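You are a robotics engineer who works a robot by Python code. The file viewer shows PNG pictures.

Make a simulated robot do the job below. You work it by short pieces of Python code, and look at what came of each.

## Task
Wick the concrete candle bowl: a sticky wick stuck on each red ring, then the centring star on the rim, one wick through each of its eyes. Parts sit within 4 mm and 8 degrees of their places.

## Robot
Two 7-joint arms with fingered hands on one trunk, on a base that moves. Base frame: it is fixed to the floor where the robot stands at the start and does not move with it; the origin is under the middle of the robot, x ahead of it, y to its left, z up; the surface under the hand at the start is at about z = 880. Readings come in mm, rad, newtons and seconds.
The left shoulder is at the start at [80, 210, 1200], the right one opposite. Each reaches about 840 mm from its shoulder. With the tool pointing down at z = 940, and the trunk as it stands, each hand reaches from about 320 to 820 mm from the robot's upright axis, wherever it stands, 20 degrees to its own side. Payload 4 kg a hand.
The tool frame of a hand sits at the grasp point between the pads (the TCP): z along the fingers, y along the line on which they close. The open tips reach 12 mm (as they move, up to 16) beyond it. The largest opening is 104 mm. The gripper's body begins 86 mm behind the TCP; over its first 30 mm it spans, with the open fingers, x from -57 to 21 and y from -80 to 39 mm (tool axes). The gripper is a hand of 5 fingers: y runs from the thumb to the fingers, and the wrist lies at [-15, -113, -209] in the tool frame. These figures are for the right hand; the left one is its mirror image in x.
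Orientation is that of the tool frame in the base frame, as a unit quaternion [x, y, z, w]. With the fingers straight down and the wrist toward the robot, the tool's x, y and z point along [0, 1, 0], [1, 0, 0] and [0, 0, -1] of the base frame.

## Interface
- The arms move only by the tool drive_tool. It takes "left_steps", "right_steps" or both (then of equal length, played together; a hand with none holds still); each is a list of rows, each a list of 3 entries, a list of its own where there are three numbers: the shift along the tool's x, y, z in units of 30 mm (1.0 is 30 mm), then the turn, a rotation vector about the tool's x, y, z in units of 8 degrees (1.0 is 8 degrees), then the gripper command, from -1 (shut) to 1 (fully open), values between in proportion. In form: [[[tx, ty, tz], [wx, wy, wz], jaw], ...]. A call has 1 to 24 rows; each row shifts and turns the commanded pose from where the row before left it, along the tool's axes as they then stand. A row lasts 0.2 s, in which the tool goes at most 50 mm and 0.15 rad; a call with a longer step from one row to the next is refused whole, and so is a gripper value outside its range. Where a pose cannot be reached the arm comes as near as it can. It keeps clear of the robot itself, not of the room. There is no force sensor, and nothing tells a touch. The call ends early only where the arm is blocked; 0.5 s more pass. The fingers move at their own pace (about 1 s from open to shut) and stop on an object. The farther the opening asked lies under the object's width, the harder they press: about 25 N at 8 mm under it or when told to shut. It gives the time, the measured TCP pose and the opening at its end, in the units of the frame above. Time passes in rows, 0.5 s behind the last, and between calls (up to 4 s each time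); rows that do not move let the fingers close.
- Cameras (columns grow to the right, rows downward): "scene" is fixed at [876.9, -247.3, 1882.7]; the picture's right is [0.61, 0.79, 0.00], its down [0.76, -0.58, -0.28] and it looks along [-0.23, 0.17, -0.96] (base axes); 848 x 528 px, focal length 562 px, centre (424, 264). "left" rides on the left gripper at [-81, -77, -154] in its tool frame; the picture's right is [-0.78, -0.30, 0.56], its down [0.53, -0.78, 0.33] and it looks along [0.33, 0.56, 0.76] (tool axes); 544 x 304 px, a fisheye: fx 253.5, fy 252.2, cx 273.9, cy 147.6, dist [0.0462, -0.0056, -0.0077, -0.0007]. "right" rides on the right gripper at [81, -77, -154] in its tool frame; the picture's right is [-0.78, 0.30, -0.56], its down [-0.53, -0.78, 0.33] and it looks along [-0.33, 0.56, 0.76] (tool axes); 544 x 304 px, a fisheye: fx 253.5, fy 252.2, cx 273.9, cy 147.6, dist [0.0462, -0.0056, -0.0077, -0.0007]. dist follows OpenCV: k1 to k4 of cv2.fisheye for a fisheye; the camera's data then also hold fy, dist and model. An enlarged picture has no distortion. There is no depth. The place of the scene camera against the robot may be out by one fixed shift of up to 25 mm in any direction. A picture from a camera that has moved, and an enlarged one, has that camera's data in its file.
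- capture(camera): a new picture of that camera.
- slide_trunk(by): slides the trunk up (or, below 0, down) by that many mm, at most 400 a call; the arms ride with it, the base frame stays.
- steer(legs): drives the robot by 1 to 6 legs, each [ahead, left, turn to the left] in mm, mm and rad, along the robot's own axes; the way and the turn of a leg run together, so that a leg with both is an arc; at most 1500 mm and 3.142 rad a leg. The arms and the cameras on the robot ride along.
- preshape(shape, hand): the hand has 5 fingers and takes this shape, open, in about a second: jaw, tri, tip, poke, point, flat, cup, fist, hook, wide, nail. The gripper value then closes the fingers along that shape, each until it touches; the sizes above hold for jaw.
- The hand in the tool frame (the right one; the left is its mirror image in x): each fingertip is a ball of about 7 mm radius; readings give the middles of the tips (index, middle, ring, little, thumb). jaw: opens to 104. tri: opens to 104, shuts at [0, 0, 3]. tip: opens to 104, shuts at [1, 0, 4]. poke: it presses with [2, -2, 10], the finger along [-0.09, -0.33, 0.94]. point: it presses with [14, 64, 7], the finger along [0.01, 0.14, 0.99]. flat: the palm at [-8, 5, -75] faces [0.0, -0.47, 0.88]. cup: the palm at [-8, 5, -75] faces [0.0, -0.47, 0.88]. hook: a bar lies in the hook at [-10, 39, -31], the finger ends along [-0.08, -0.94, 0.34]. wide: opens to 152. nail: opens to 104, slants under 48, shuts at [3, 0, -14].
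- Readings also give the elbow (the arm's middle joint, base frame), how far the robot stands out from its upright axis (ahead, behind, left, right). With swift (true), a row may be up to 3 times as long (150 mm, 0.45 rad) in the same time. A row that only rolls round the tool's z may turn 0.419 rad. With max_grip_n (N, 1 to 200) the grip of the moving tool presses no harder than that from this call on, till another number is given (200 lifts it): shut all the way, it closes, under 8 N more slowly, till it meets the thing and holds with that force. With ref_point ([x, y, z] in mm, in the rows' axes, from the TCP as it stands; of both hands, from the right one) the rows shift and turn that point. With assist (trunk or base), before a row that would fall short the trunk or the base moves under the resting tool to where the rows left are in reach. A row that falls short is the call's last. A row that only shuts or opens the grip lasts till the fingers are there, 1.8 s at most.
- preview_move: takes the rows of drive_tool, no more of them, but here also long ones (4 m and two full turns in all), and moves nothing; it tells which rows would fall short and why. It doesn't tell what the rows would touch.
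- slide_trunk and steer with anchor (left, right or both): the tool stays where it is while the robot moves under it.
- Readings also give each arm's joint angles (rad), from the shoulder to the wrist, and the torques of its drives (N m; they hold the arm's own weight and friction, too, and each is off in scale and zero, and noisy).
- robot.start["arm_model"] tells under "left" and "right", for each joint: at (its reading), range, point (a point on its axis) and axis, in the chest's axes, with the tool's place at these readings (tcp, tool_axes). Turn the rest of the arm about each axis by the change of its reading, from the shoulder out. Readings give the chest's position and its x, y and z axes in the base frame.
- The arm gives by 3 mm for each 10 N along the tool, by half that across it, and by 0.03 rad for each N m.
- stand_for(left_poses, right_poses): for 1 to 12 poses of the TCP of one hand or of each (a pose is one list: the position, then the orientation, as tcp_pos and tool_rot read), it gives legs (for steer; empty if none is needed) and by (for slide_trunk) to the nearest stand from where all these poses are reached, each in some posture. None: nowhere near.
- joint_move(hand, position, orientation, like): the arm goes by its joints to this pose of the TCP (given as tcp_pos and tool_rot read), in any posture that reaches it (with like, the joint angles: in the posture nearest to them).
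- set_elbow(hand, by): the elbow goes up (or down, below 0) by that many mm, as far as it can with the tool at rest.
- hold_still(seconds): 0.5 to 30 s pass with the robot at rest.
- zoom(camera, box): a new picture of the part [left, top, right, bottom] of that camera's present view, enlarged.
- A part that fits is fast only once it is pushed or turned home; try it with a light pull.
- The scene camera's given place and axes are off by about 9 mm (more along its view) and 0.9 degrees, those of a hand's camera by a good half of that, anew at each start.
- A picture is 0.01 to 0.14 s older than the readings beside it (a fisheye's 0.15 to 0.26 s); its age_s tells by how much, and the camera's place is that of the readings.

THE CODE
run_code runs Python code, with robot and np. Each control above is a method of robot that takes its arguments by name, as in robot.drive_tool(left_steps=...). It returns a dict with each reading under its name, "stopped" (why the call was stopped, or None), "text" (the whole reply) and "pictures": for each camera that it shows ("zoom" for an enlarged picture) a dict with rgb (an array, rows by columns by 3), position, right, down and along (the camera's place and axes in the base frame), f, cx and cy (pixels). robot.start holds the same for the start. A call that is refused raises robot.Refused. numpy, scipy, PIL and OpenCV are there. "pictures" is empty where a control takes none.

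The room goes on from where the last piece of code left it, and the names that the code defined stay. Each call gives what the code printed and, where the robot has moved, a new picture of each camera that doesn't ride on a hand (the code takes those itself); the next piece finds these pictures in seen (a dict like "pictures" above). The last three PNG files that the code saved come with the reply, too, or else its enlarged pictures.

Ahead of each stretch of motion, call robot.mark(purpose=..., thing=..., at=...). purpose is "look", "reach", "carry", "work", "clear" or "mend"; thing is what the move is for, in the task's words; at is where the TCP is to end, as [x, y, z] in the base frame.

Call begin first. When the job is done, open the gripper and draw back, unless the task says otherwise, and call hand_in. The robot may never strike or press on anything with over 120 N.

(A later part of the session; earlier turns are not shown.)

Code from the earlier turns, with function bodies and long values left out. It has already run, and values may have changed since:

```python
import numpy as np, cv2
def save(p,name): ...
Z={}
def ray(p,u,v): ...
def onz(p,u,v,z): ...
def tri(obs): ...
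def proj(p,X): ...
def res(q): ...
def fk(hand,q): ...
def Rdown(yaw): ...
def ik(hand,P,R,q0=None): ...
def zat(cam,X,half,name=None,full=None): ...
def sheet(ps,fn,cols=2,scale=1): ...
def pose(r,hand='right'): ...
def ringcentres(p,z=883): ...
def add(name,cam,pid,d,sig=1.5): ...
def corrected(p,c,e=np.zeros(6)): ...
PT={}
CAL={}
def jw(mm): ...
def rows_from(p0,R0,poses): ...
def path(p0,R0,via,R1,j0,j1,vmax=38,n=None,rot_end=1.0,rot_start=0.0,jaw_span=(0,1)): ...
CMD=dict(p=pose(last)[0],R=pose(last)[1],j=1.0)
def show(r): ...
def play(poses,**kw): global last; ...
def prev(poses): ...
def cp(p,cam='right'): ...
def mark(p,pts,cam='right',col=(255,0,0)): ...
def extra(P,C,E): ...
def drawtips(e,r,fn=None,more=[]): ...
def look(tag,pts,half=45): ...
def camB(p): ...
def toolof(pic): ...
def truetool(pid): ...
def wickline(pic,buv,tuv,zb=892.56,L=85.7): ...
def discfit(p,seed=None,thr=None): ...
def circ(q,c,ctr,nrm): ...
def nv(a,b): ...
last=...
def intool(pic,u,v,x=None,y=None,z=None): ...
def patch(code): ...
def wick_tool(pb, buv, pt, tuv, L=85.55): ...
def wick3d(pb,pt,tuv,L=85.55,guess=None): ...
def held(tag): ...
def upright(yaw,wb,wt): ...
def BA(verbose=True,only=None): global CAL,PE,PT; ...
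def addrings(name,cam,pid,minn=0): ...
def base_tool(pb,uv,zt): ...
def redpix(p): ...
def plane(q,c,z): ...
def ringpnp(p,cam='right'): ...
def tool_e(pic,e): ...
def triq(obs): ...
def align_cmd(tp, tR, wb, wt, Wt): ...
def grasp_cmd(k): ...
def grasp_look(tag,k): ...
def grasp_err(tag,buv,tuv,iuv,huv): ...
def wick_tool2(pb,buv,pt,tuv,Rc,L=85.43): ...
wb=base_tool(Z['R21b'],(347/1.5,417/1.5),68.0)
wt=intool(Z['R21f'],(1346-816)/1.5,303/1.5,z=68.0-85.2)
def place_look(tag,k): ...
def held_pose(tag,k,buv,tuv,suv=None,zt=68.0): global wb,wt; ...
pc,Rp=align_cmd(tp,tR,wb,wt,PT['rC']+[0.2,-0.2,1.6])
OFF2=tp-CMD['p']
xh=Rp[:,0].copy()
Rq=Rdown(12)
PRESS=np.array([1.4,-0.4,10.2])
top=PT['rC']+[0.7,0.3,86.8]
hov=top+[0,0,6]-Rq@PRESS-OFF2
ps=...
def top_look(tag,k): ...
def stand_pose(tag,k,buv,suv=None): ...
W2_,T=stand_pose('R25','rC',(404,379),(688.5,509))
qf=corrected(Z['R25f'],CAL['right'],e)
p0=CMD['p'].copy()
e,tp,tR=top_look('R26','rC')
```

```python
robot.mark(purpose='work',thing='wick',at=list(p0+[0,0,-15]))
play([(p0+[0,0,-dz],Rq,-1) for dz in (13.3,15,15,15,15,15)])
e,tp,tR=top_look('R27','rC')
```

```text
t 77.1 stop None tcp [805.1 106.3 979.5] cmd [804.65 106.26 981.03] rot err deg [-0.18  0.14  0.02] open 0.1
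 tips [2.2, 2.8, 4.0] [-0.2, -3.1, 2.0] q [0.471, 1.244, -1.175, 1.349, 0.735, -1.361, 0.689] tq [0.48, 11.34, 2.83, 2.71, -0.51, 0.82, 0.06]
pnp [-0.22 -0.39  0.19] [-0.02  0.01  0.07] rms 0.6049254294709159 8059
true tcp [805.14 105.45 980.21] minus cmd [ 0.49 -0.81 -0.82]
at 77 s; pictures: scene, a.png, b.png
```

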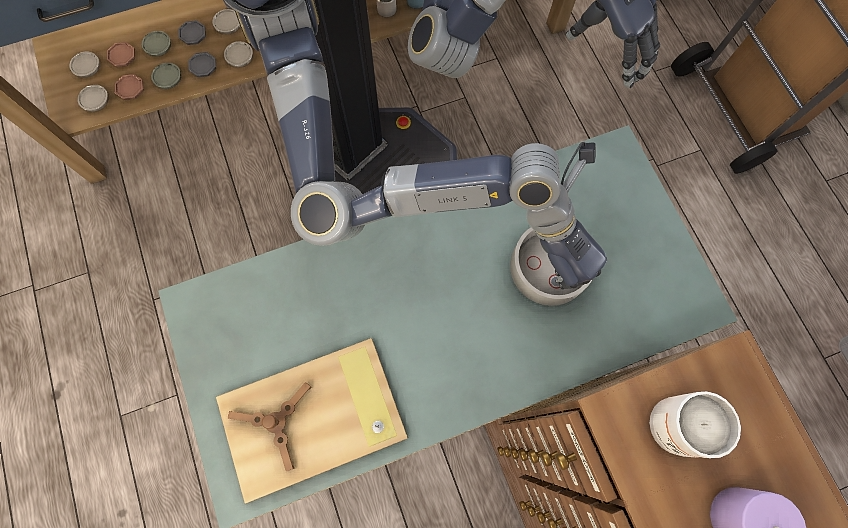

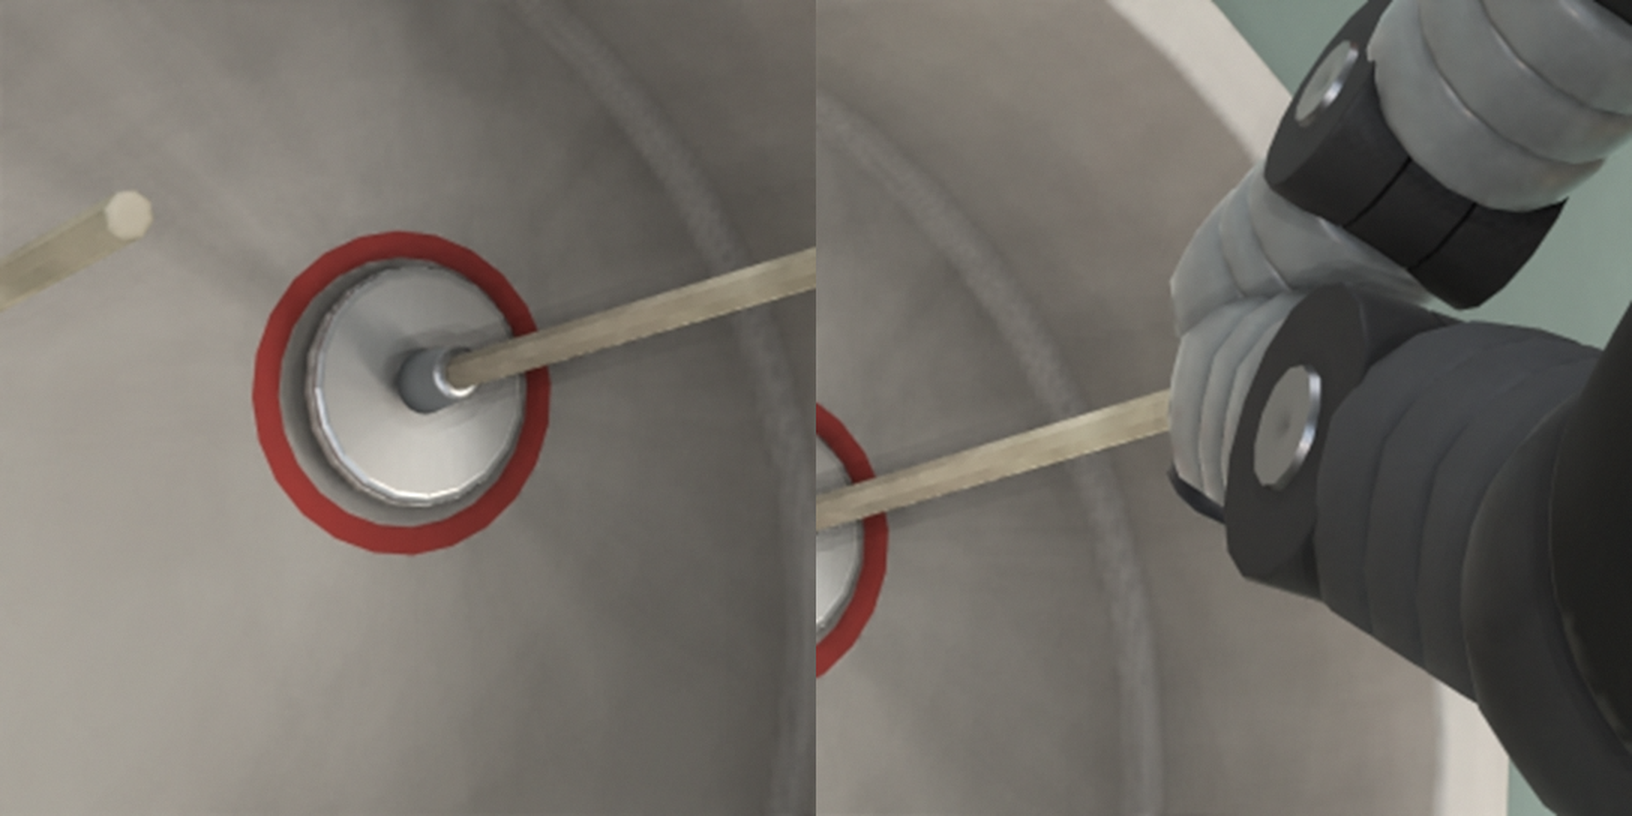

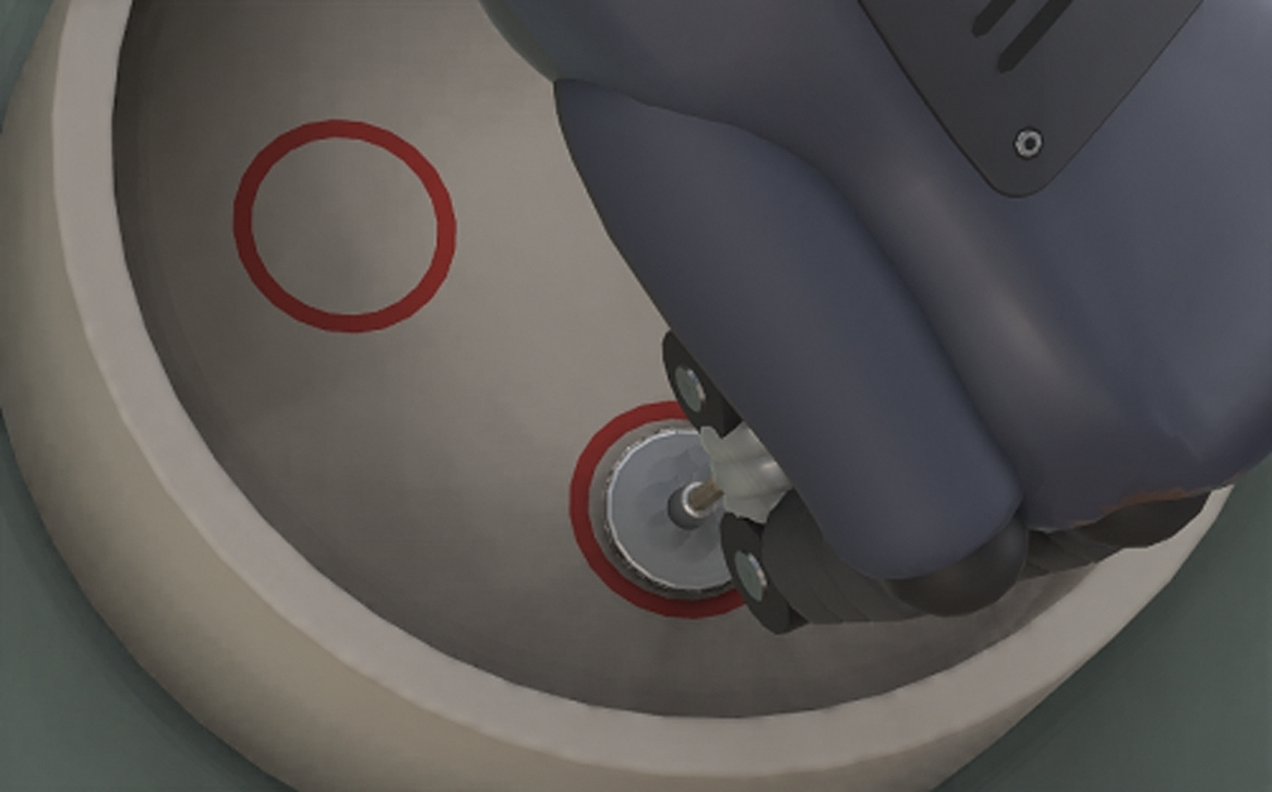

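```python
OFF2=np.array([0.75,-0.2,-0.5])
Rh=upright(12,np.array([0,-2.2,67.]),np.array([0,2.2,-18.]))
PIN=np.array([1.55,-0.6,3.5])
g=PT['rC']+[0.5,0.3,86.8-20]-Rh@PIN-OFF2;p0=CMD['p'].copy();print(g,p0)
robot.mark(purpose='mend',thing='wick',at=list(g))
ps=[(p0,Rq,jw(15))]+path(p0,Rq,[g],Rh,jw(15),jw(15),n=3)
play(ps+[ps[-1]]*3,max_grip_n=4)
e,tp,tR=place_look('R28','rC')
```

```text
[804.89 105.8  963.42] [804.65 106.26 981.03]
t 79.2 stop None tcp [805.  106.8 962.6] cmd [804.89 105.8  963.42] rot err deg [-0.21 -0.24  0.17] open 15.5
 tips [1.2, 13.4, 4.1] [1.2, -15.9, 3.5] q [0.503, 1.183, -1.21, 1.4, 0.649, -1.297, 0.723] tq [0.66, 10.43, 3.25, 2.69, -0.54, 0.76, 0.0]
pnp [ 1.71 -1.09  0.17] [-0.01 -0.02 -0.01] rms 0.6062372319649381 9388
true tcp [805.62 105.62 962.75] minus cmd [ 0.73 -0.18 -0.67]
at 79 s; pictures: scene, a.png, b.png
```

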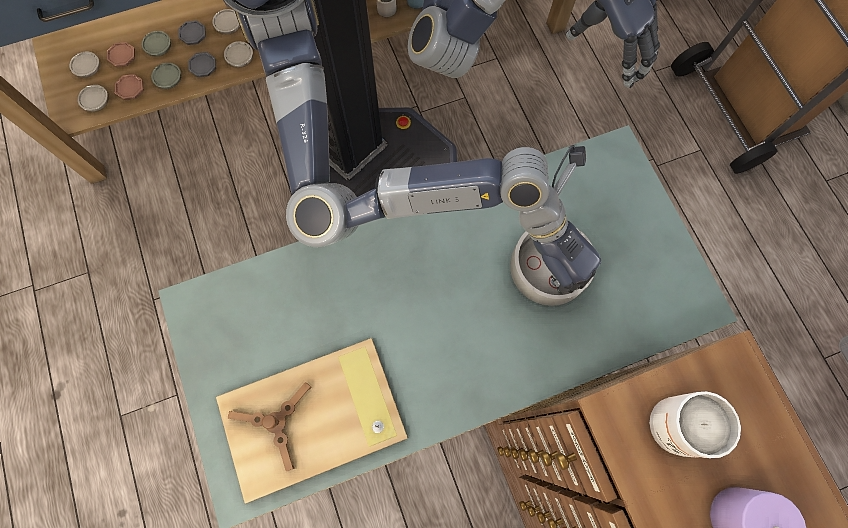

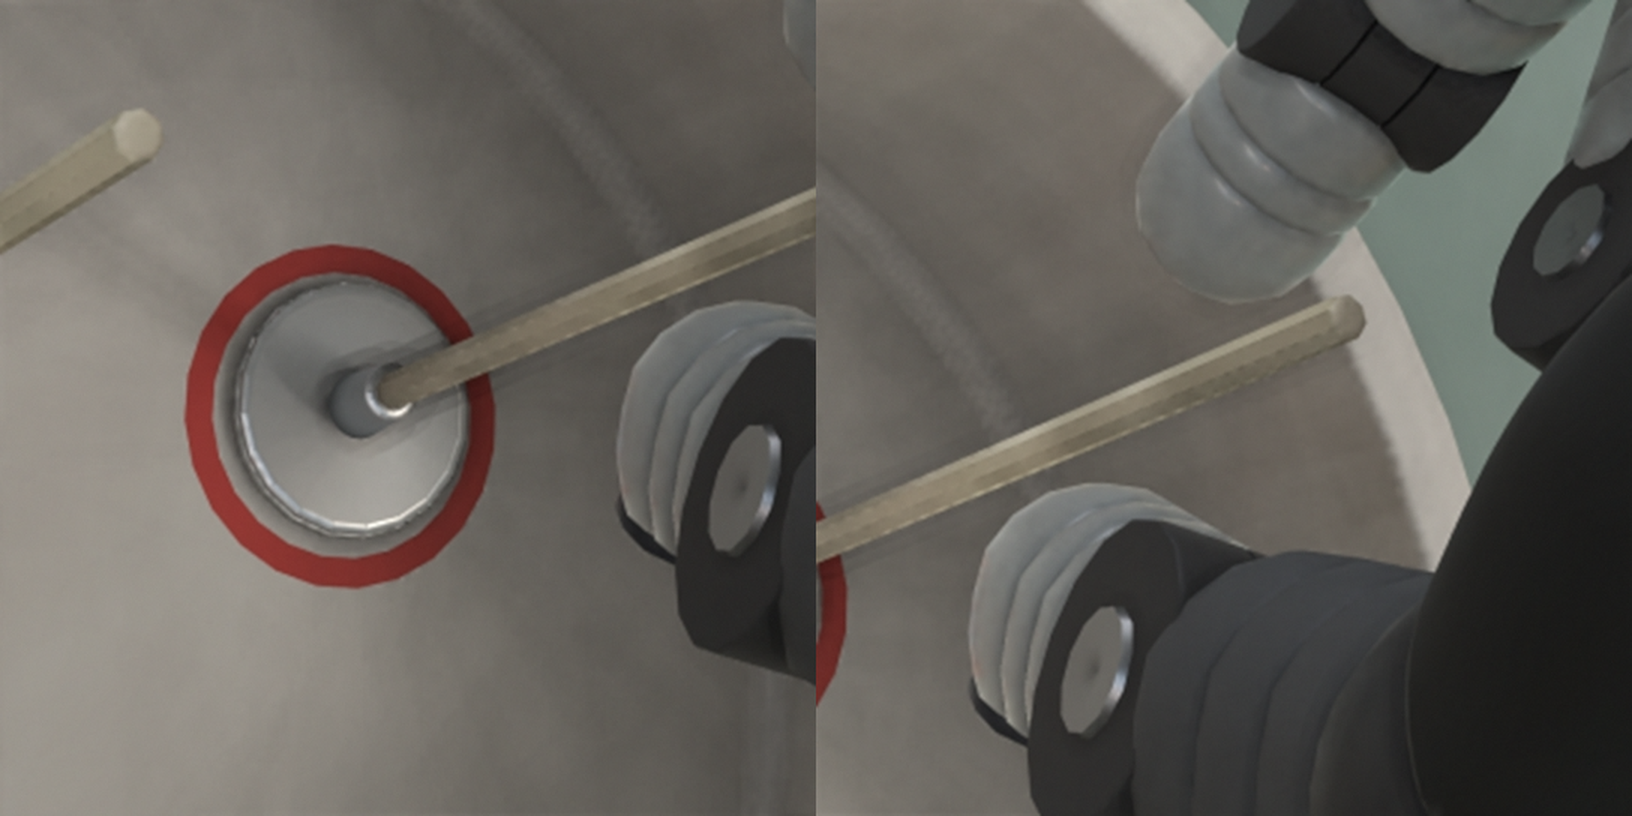

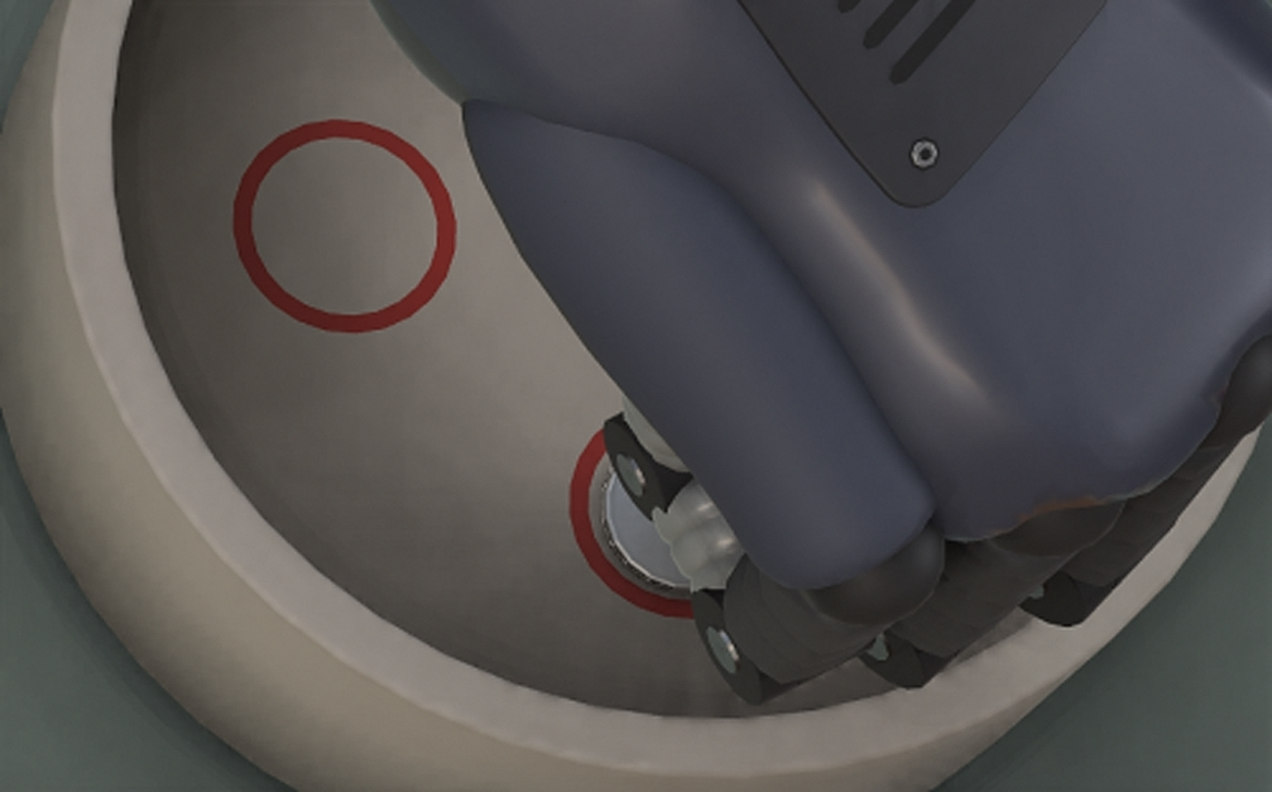

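```python
W,T=stand_pose('R28','rC',(353,405))
print('at pinch',tR.T@(W+[0,0,85.4-20]-tp))
wick_tool2(Z['R28b'],(353/1.5,405/1.5),Z['R28f'],((1348-816)/1.5,317/1.5),Rh)
def tips(tag,iuv,huv):
    i=intool(Z[tag+'f'],(iuv[0]-816)/1.5,iuv[1]/1.5,z=3.8);h=intool(Z[tag+'f'],(huv[0]-816)/1.5,huv[1]/1.5,z=3.0);print(i,h,(i+h)/2)
tips('R28',(1137+99,302-99),(969+131,483+131))
# force per torque: vertical push at the TCP
def jacF(q):
    q=np.array(q,float);p0_=fk('right',q)[0];return np.array([(fk('right',q+1e-4*np.eye(7)[i])[0]-p0_)[2]/1e-4/1000 for i in range(7)])
print(jacF([0.476,1.133,-1.258,1.529,0.55,-1.307,0.829]),jacF(last['right_joint angles']))
```

```text
hand cam [0.29 0.33 1.5 ]
top in tool [  1.58   0.29 -16.75]
at pinch [ 1.62 -0.77  3.22]
base [ 1.83 -4.34 68.29] pinch [ 1.66 -1.14] | fixed height 67.5: pinch [ 2.1  -1.28]
[ 0.66 14.06  3.8 ] [  0.55 -15.44   3.  ] [ 0.6  -0.69  3.4 ]
[ 0.    0.41  0.32  0.19 -0.09  0.1   0.01] [ 0.    0.44  0.31  0.18 -0.07  0.1   0.01]
at 79 s; pictures: none, as the robot has not moved
```

```python
p0=CMD['p'].copy()
robot.mark(purpose='work',thing='wick',at=list(p0+[0,0,-4.5]))
play([(p0+[0,0,-dz],Rh,-1) for dz in (0.4,1.0,1.8,2.7,3.6,4.5,4.5)],max_grip_n=4)
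e,tp,tR=place_look('R29','rC')
```

```text
t 81.2 stop None tcp [805.6 105.8 960.3] cmd [804.89 105.8  958.92] rot err deg [-0.12 -0.31  0.17] open 0.0
 tips [0.8, 5.9, 4.7] [-0.5, -6.7, 3.0] q [0.501, 1.178, -1.21, 1.393, 0.644, -1.288, 0.719] tq [0.67, 9.02, 2.17, 1.93, -0.37, 0.45, 0.0]
pnp [ 1.08 -0.14 -0.44] [-0.01 -0.01  0.01] rms 0.6063728940162827 9549
true tcp [806.39 105.5  960.65] minus cmd [ 1.5  -0.31  1.73]
at 81 s; pictures: scene, a.png, b.png
```

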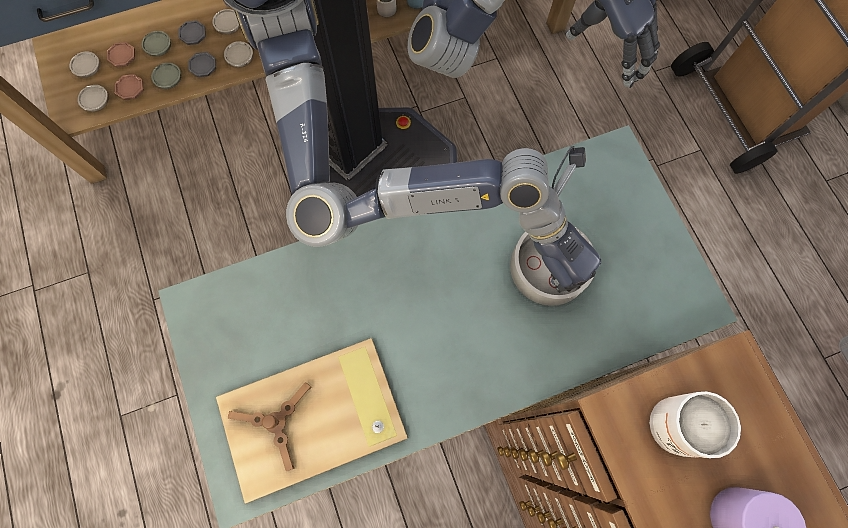

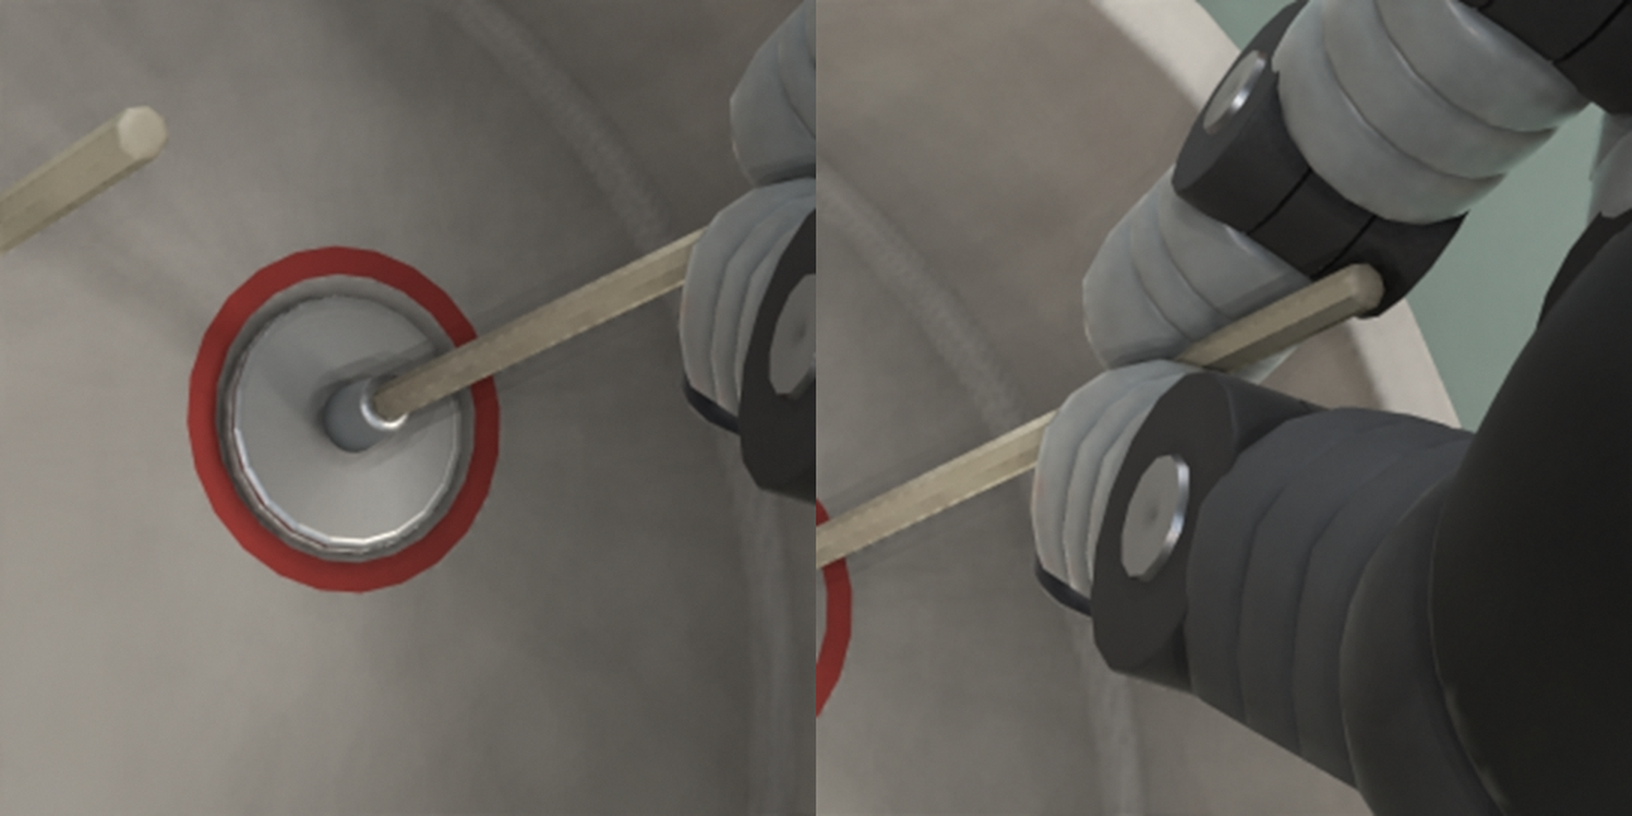

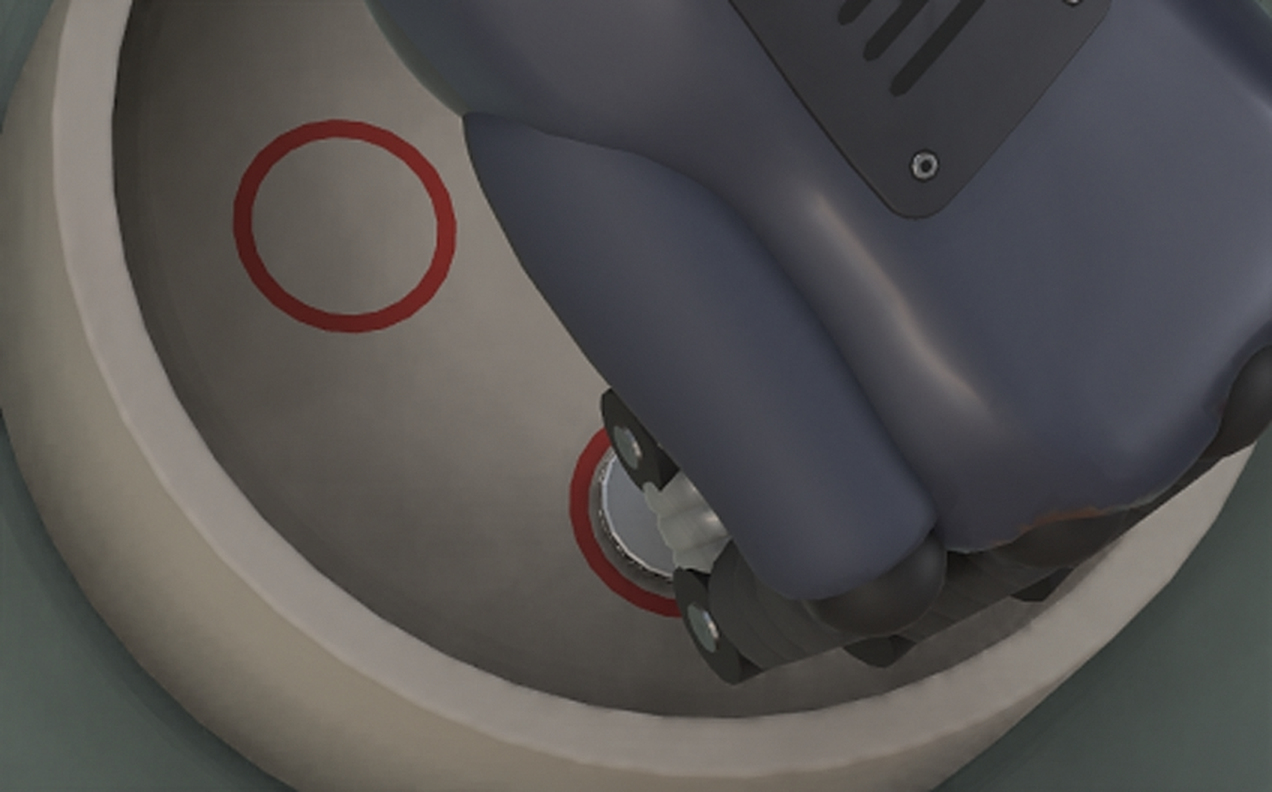

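```python
def lean(tag,k,buv,tuv):
    qh=corrected(Z[tag+'b'],CAL['right'],e);W=onz(qh,buv[0]/1.5,buv[1]/1.5,PT[k][2]+1.5)
    o,d=ray(corrected(Z[tag+'f'],CAL['right'],e),(tuv[0]-816)/1.5,tuv[1]/1.5);w=o-W;bb=w@d;T=o+d*(-bb-np.sqrt(bb*bb-(w@w-85.43**2)))
    print('base',W-PT[k],'top',T-PT[k],'lean mm',(T-W)[:2]);return W,T
e29=e;W,T=lean('R29','rC',(346,419),(1362,287))
e=ringpnp(Z['R28bowl']);W0,T0=lean('R28','rC',(353,405),(1348,317));e=e29
dl=((T-W)-(T0-W0))[:2]*68/85;print(dl)
p0=CMD['p'].copy();tg=p0+np.r_[-dl,-4]
robot.mark(purpose='work',thing='wick',at=list(tg))
play([(p0+np.r_[-dl*f,-dz],Rh,-1) for f,dz in ((.6,.8),(1,1.8),(1,3),(1,4),(1,4),(1,4),(1,4),(1,4))])
e,tp,tR=place_look('R30','rC')
```

```text
base [-1.02  0.56  1.5 ] top [ 1.52  1.09 86.89] lean mm [2.54 0.54]
pnp [ 1.71 -1.09  0.17] [-0.01 -0.02 -0.01] rms 0.6062372319649381 9388
base [0.29 0.33 1.5 ] top [ 0.03  0.17 86.93] lean mm [-0.26 -0.16]
[2.24 0.56]
t 82.9 stop None tcp [804.3 105.3 958.4] cmd [802.65 105.24 954.92] rot err deg [-0.11 -0.47  0.26] open 0.0
 tips [0.8, 5.9, 4.7] [-0.3, -6.9, 2.5] q [0.508, 1.168, -1.215, 1.405, 0.634, -1.286, 0.724] tq [0.41, 8.1, 2.14, 2.47, -0.2, 0.36, 0.04]
pnp [ 0.91 -0.12  1.26] [-0.02 -0.01  0.06] rms 0.6098326347754724 9820
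true tcp [804.82 105.13 957.7 ] minus cmd [ 2.17 -0.12  2.78]
at 83 s; pictures: scene, a.png, b.png
```

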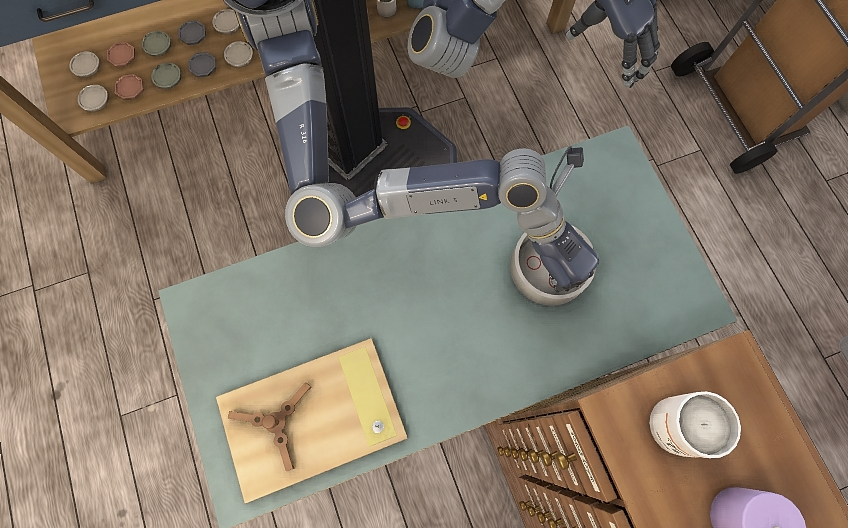

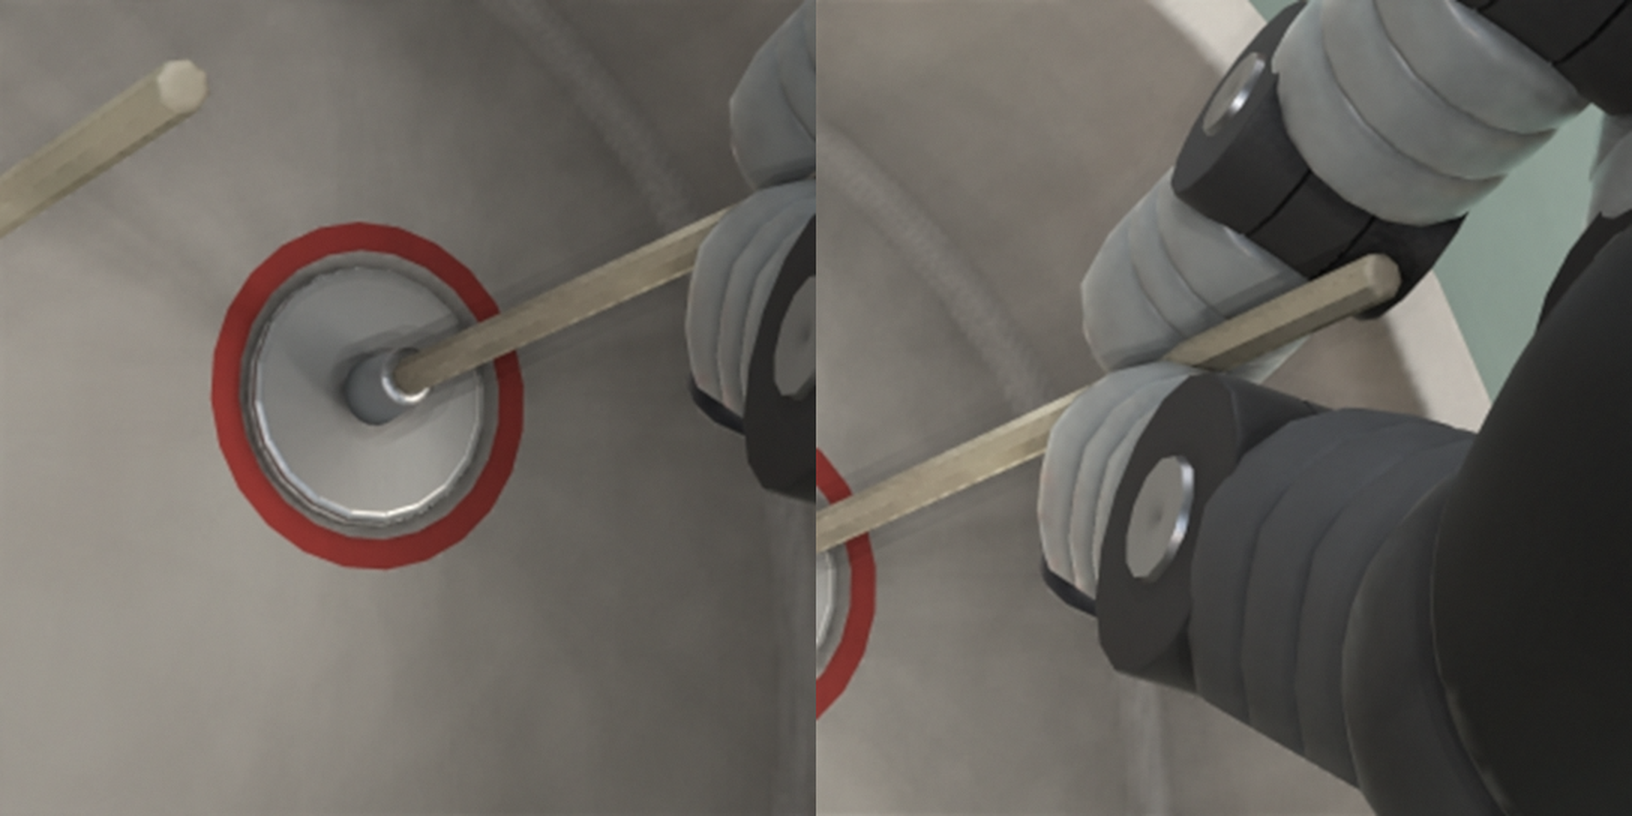

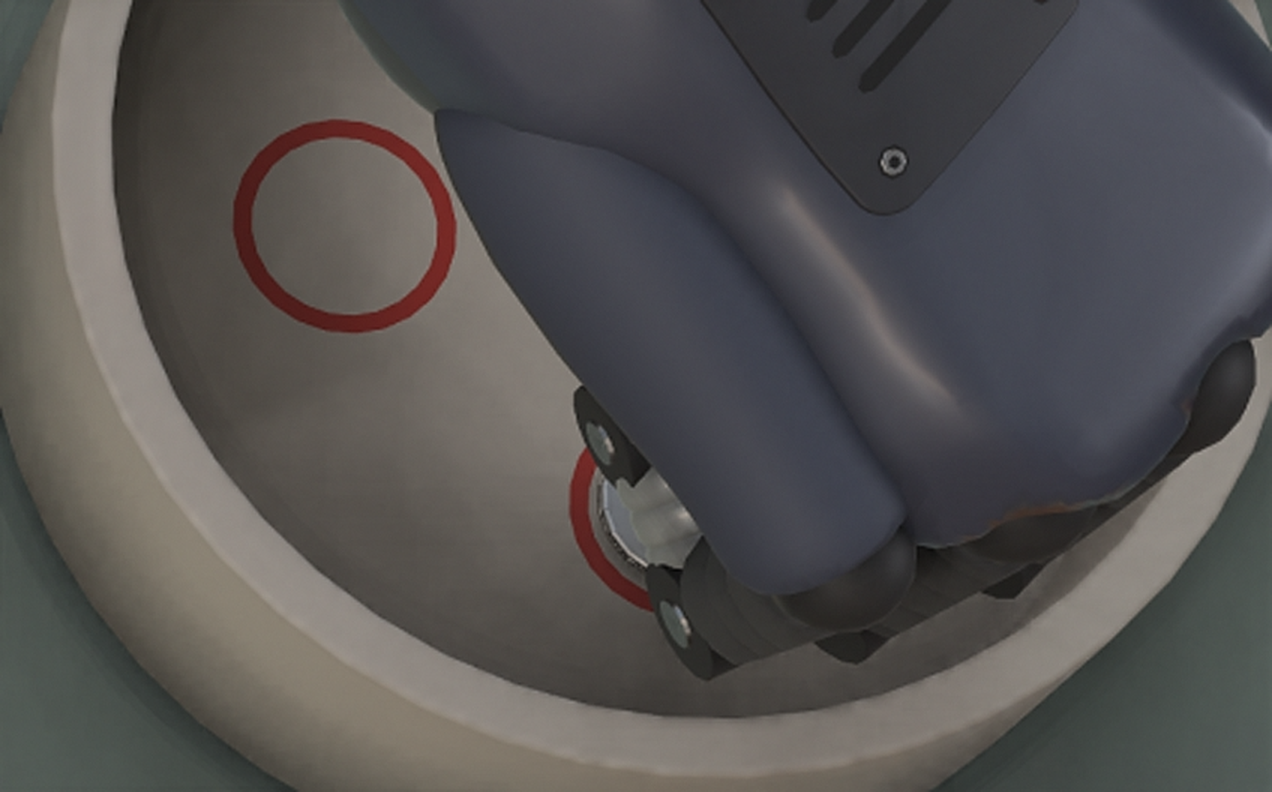

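```python
W,T=lean('R30','rC',(369,392),(1379,279))
p0=CMD['p'].copy()
robot.mark(purpose='work',thing='wick',at=list(p0+[0,0,7.5]))
play([(p0+[0.5*f,0,dz],Rh,-1) for f,dz in ((1,4),(2,7.5),(2,7.5),(2,7.5))])
e,tp,tR=place_look('R31','rC')
```

```text
base [-0.87  0.63  1.5 ] top [-1.07  1.36 86.93] lean mm [-0.2   0.73]
t 83.9 stop None tcp [803.8 106.8 963.3] cmd [803.65 105.24 962.42] rot err deg [-0.05 -0.22  0.18] open 0.0
 tips [1.3, 7.0, 4.3] [0.0, -7.5, 2.9] q [0.508, 1.189, -1.222, 1.403, 0.654, -1.293, 0.73] tq [0.83, 10.2, 2.92, 2.94, -0.55, 0.91, 0.06]
pnp [ 0.55 -0.39 -1.19] [-0.01 -0.01  0.02] rms 0.6012449523850638 9187
true tcp [804.94 104.8  962.07] minus cmd [ 1.29 -0.44 -0.35]
at 84 s; pictures: scene, a.png, b.png
```

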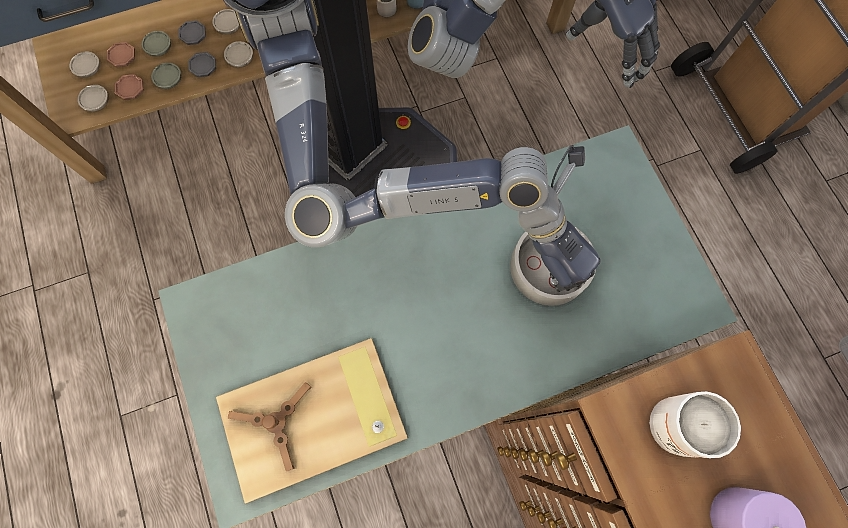

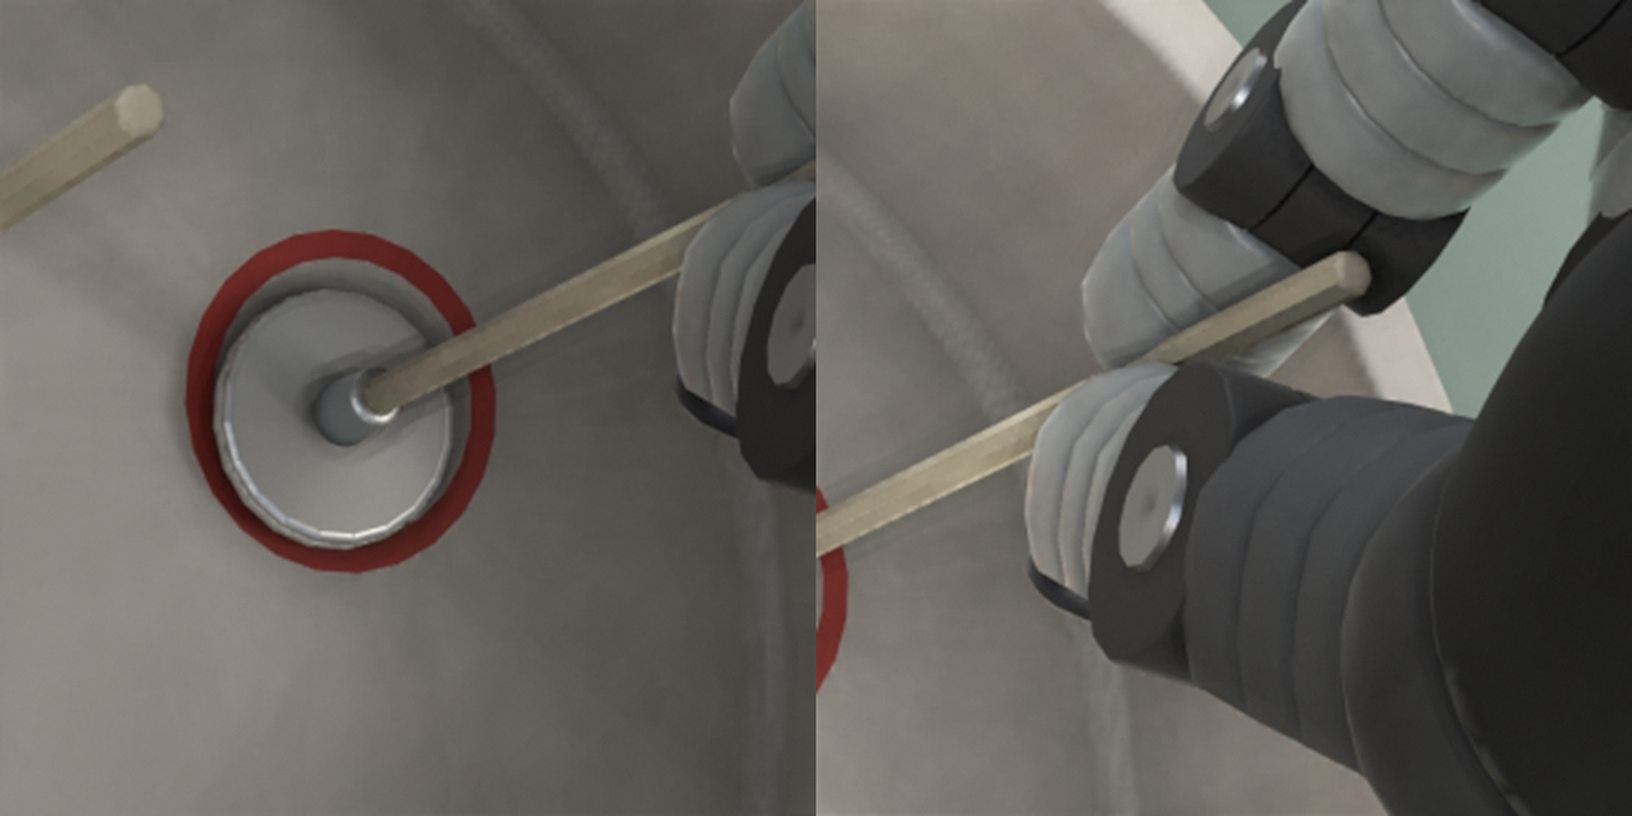

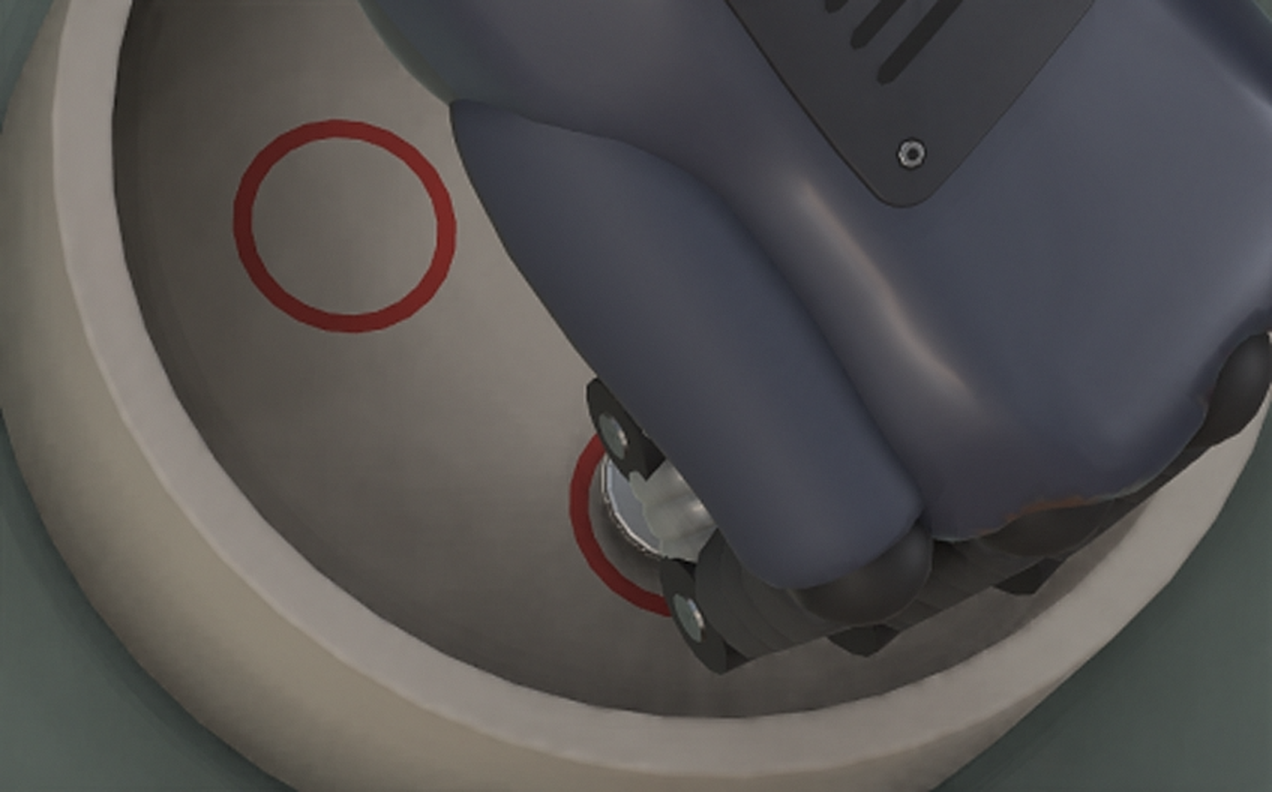

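```python
held_pose('R31','rC',(338,413),(1349,275),(683,487),zt=65.2)
```

```text
triangulated [-2.12  0.79  2.53] [0.4, 0.4] tool [ 3.4  -5.6  66.74]
wb [ 3.77 -6.43 65.2 ] wt [  4.09   0.55 -20.1 ] at pinch [ 4.   -1.38  3.5 ] W [-3.1   0.96  4.02] tilt [1.51 0.7 ]
at 84 s; pictures: none, as the robot has not moved
```

```python
held_pose('R31','rC',(338,413),(1349,275),zt=65.7)
pc,Rp=align_cmd(tp,tR,wb,wt,PT['rC']+[0,0,1.5]);print(pc,CMD['p'])
robot.mark(purpose='mend',thing='wick',at=list(pc))
play([(pc+[0,0,dz],Rp,-1) for dz in (2,0.5,-0.8,-0.8)])
e,tp,tR=place_look('R32','rC')
```

```text
wb [ 3.6  -6.28 65.7 ] wt [  3.81   0.83 -19.6 ] at pinch [ 3.76 -1.09  3.5 ] W [-2.88  0.83  3.53] tilt [1.6  0.65]
[804.69 103.66 960.43] [803.65 105.24 962.42]
t 85.0 stop None tcp [806.9 104.6 960.2] cmd [804.69 103.66 959.63] rot err deg [-0.23 -0.04  0.27] open 0.0
 tips [1.3, 7.0, 4.3] [0.0, -7.5, 2.9] q [0.525, 1.168, -1.227, 1.421, 0.627, -1.267, 0.737] tq [0.42, 9.89, 2.98, 2.94, -0.55, 0.76, 0.14]
pnp [ 0.94 -0.65  1.02] [-0.02  0.01  0.06] rms 0.6061866936297579 9664
true tcp [806.51 103.2  959.38] minus cmd [ 1.82 -0.46 -0.24]
at 85 s; pictures: scene, a.png, b.png
```

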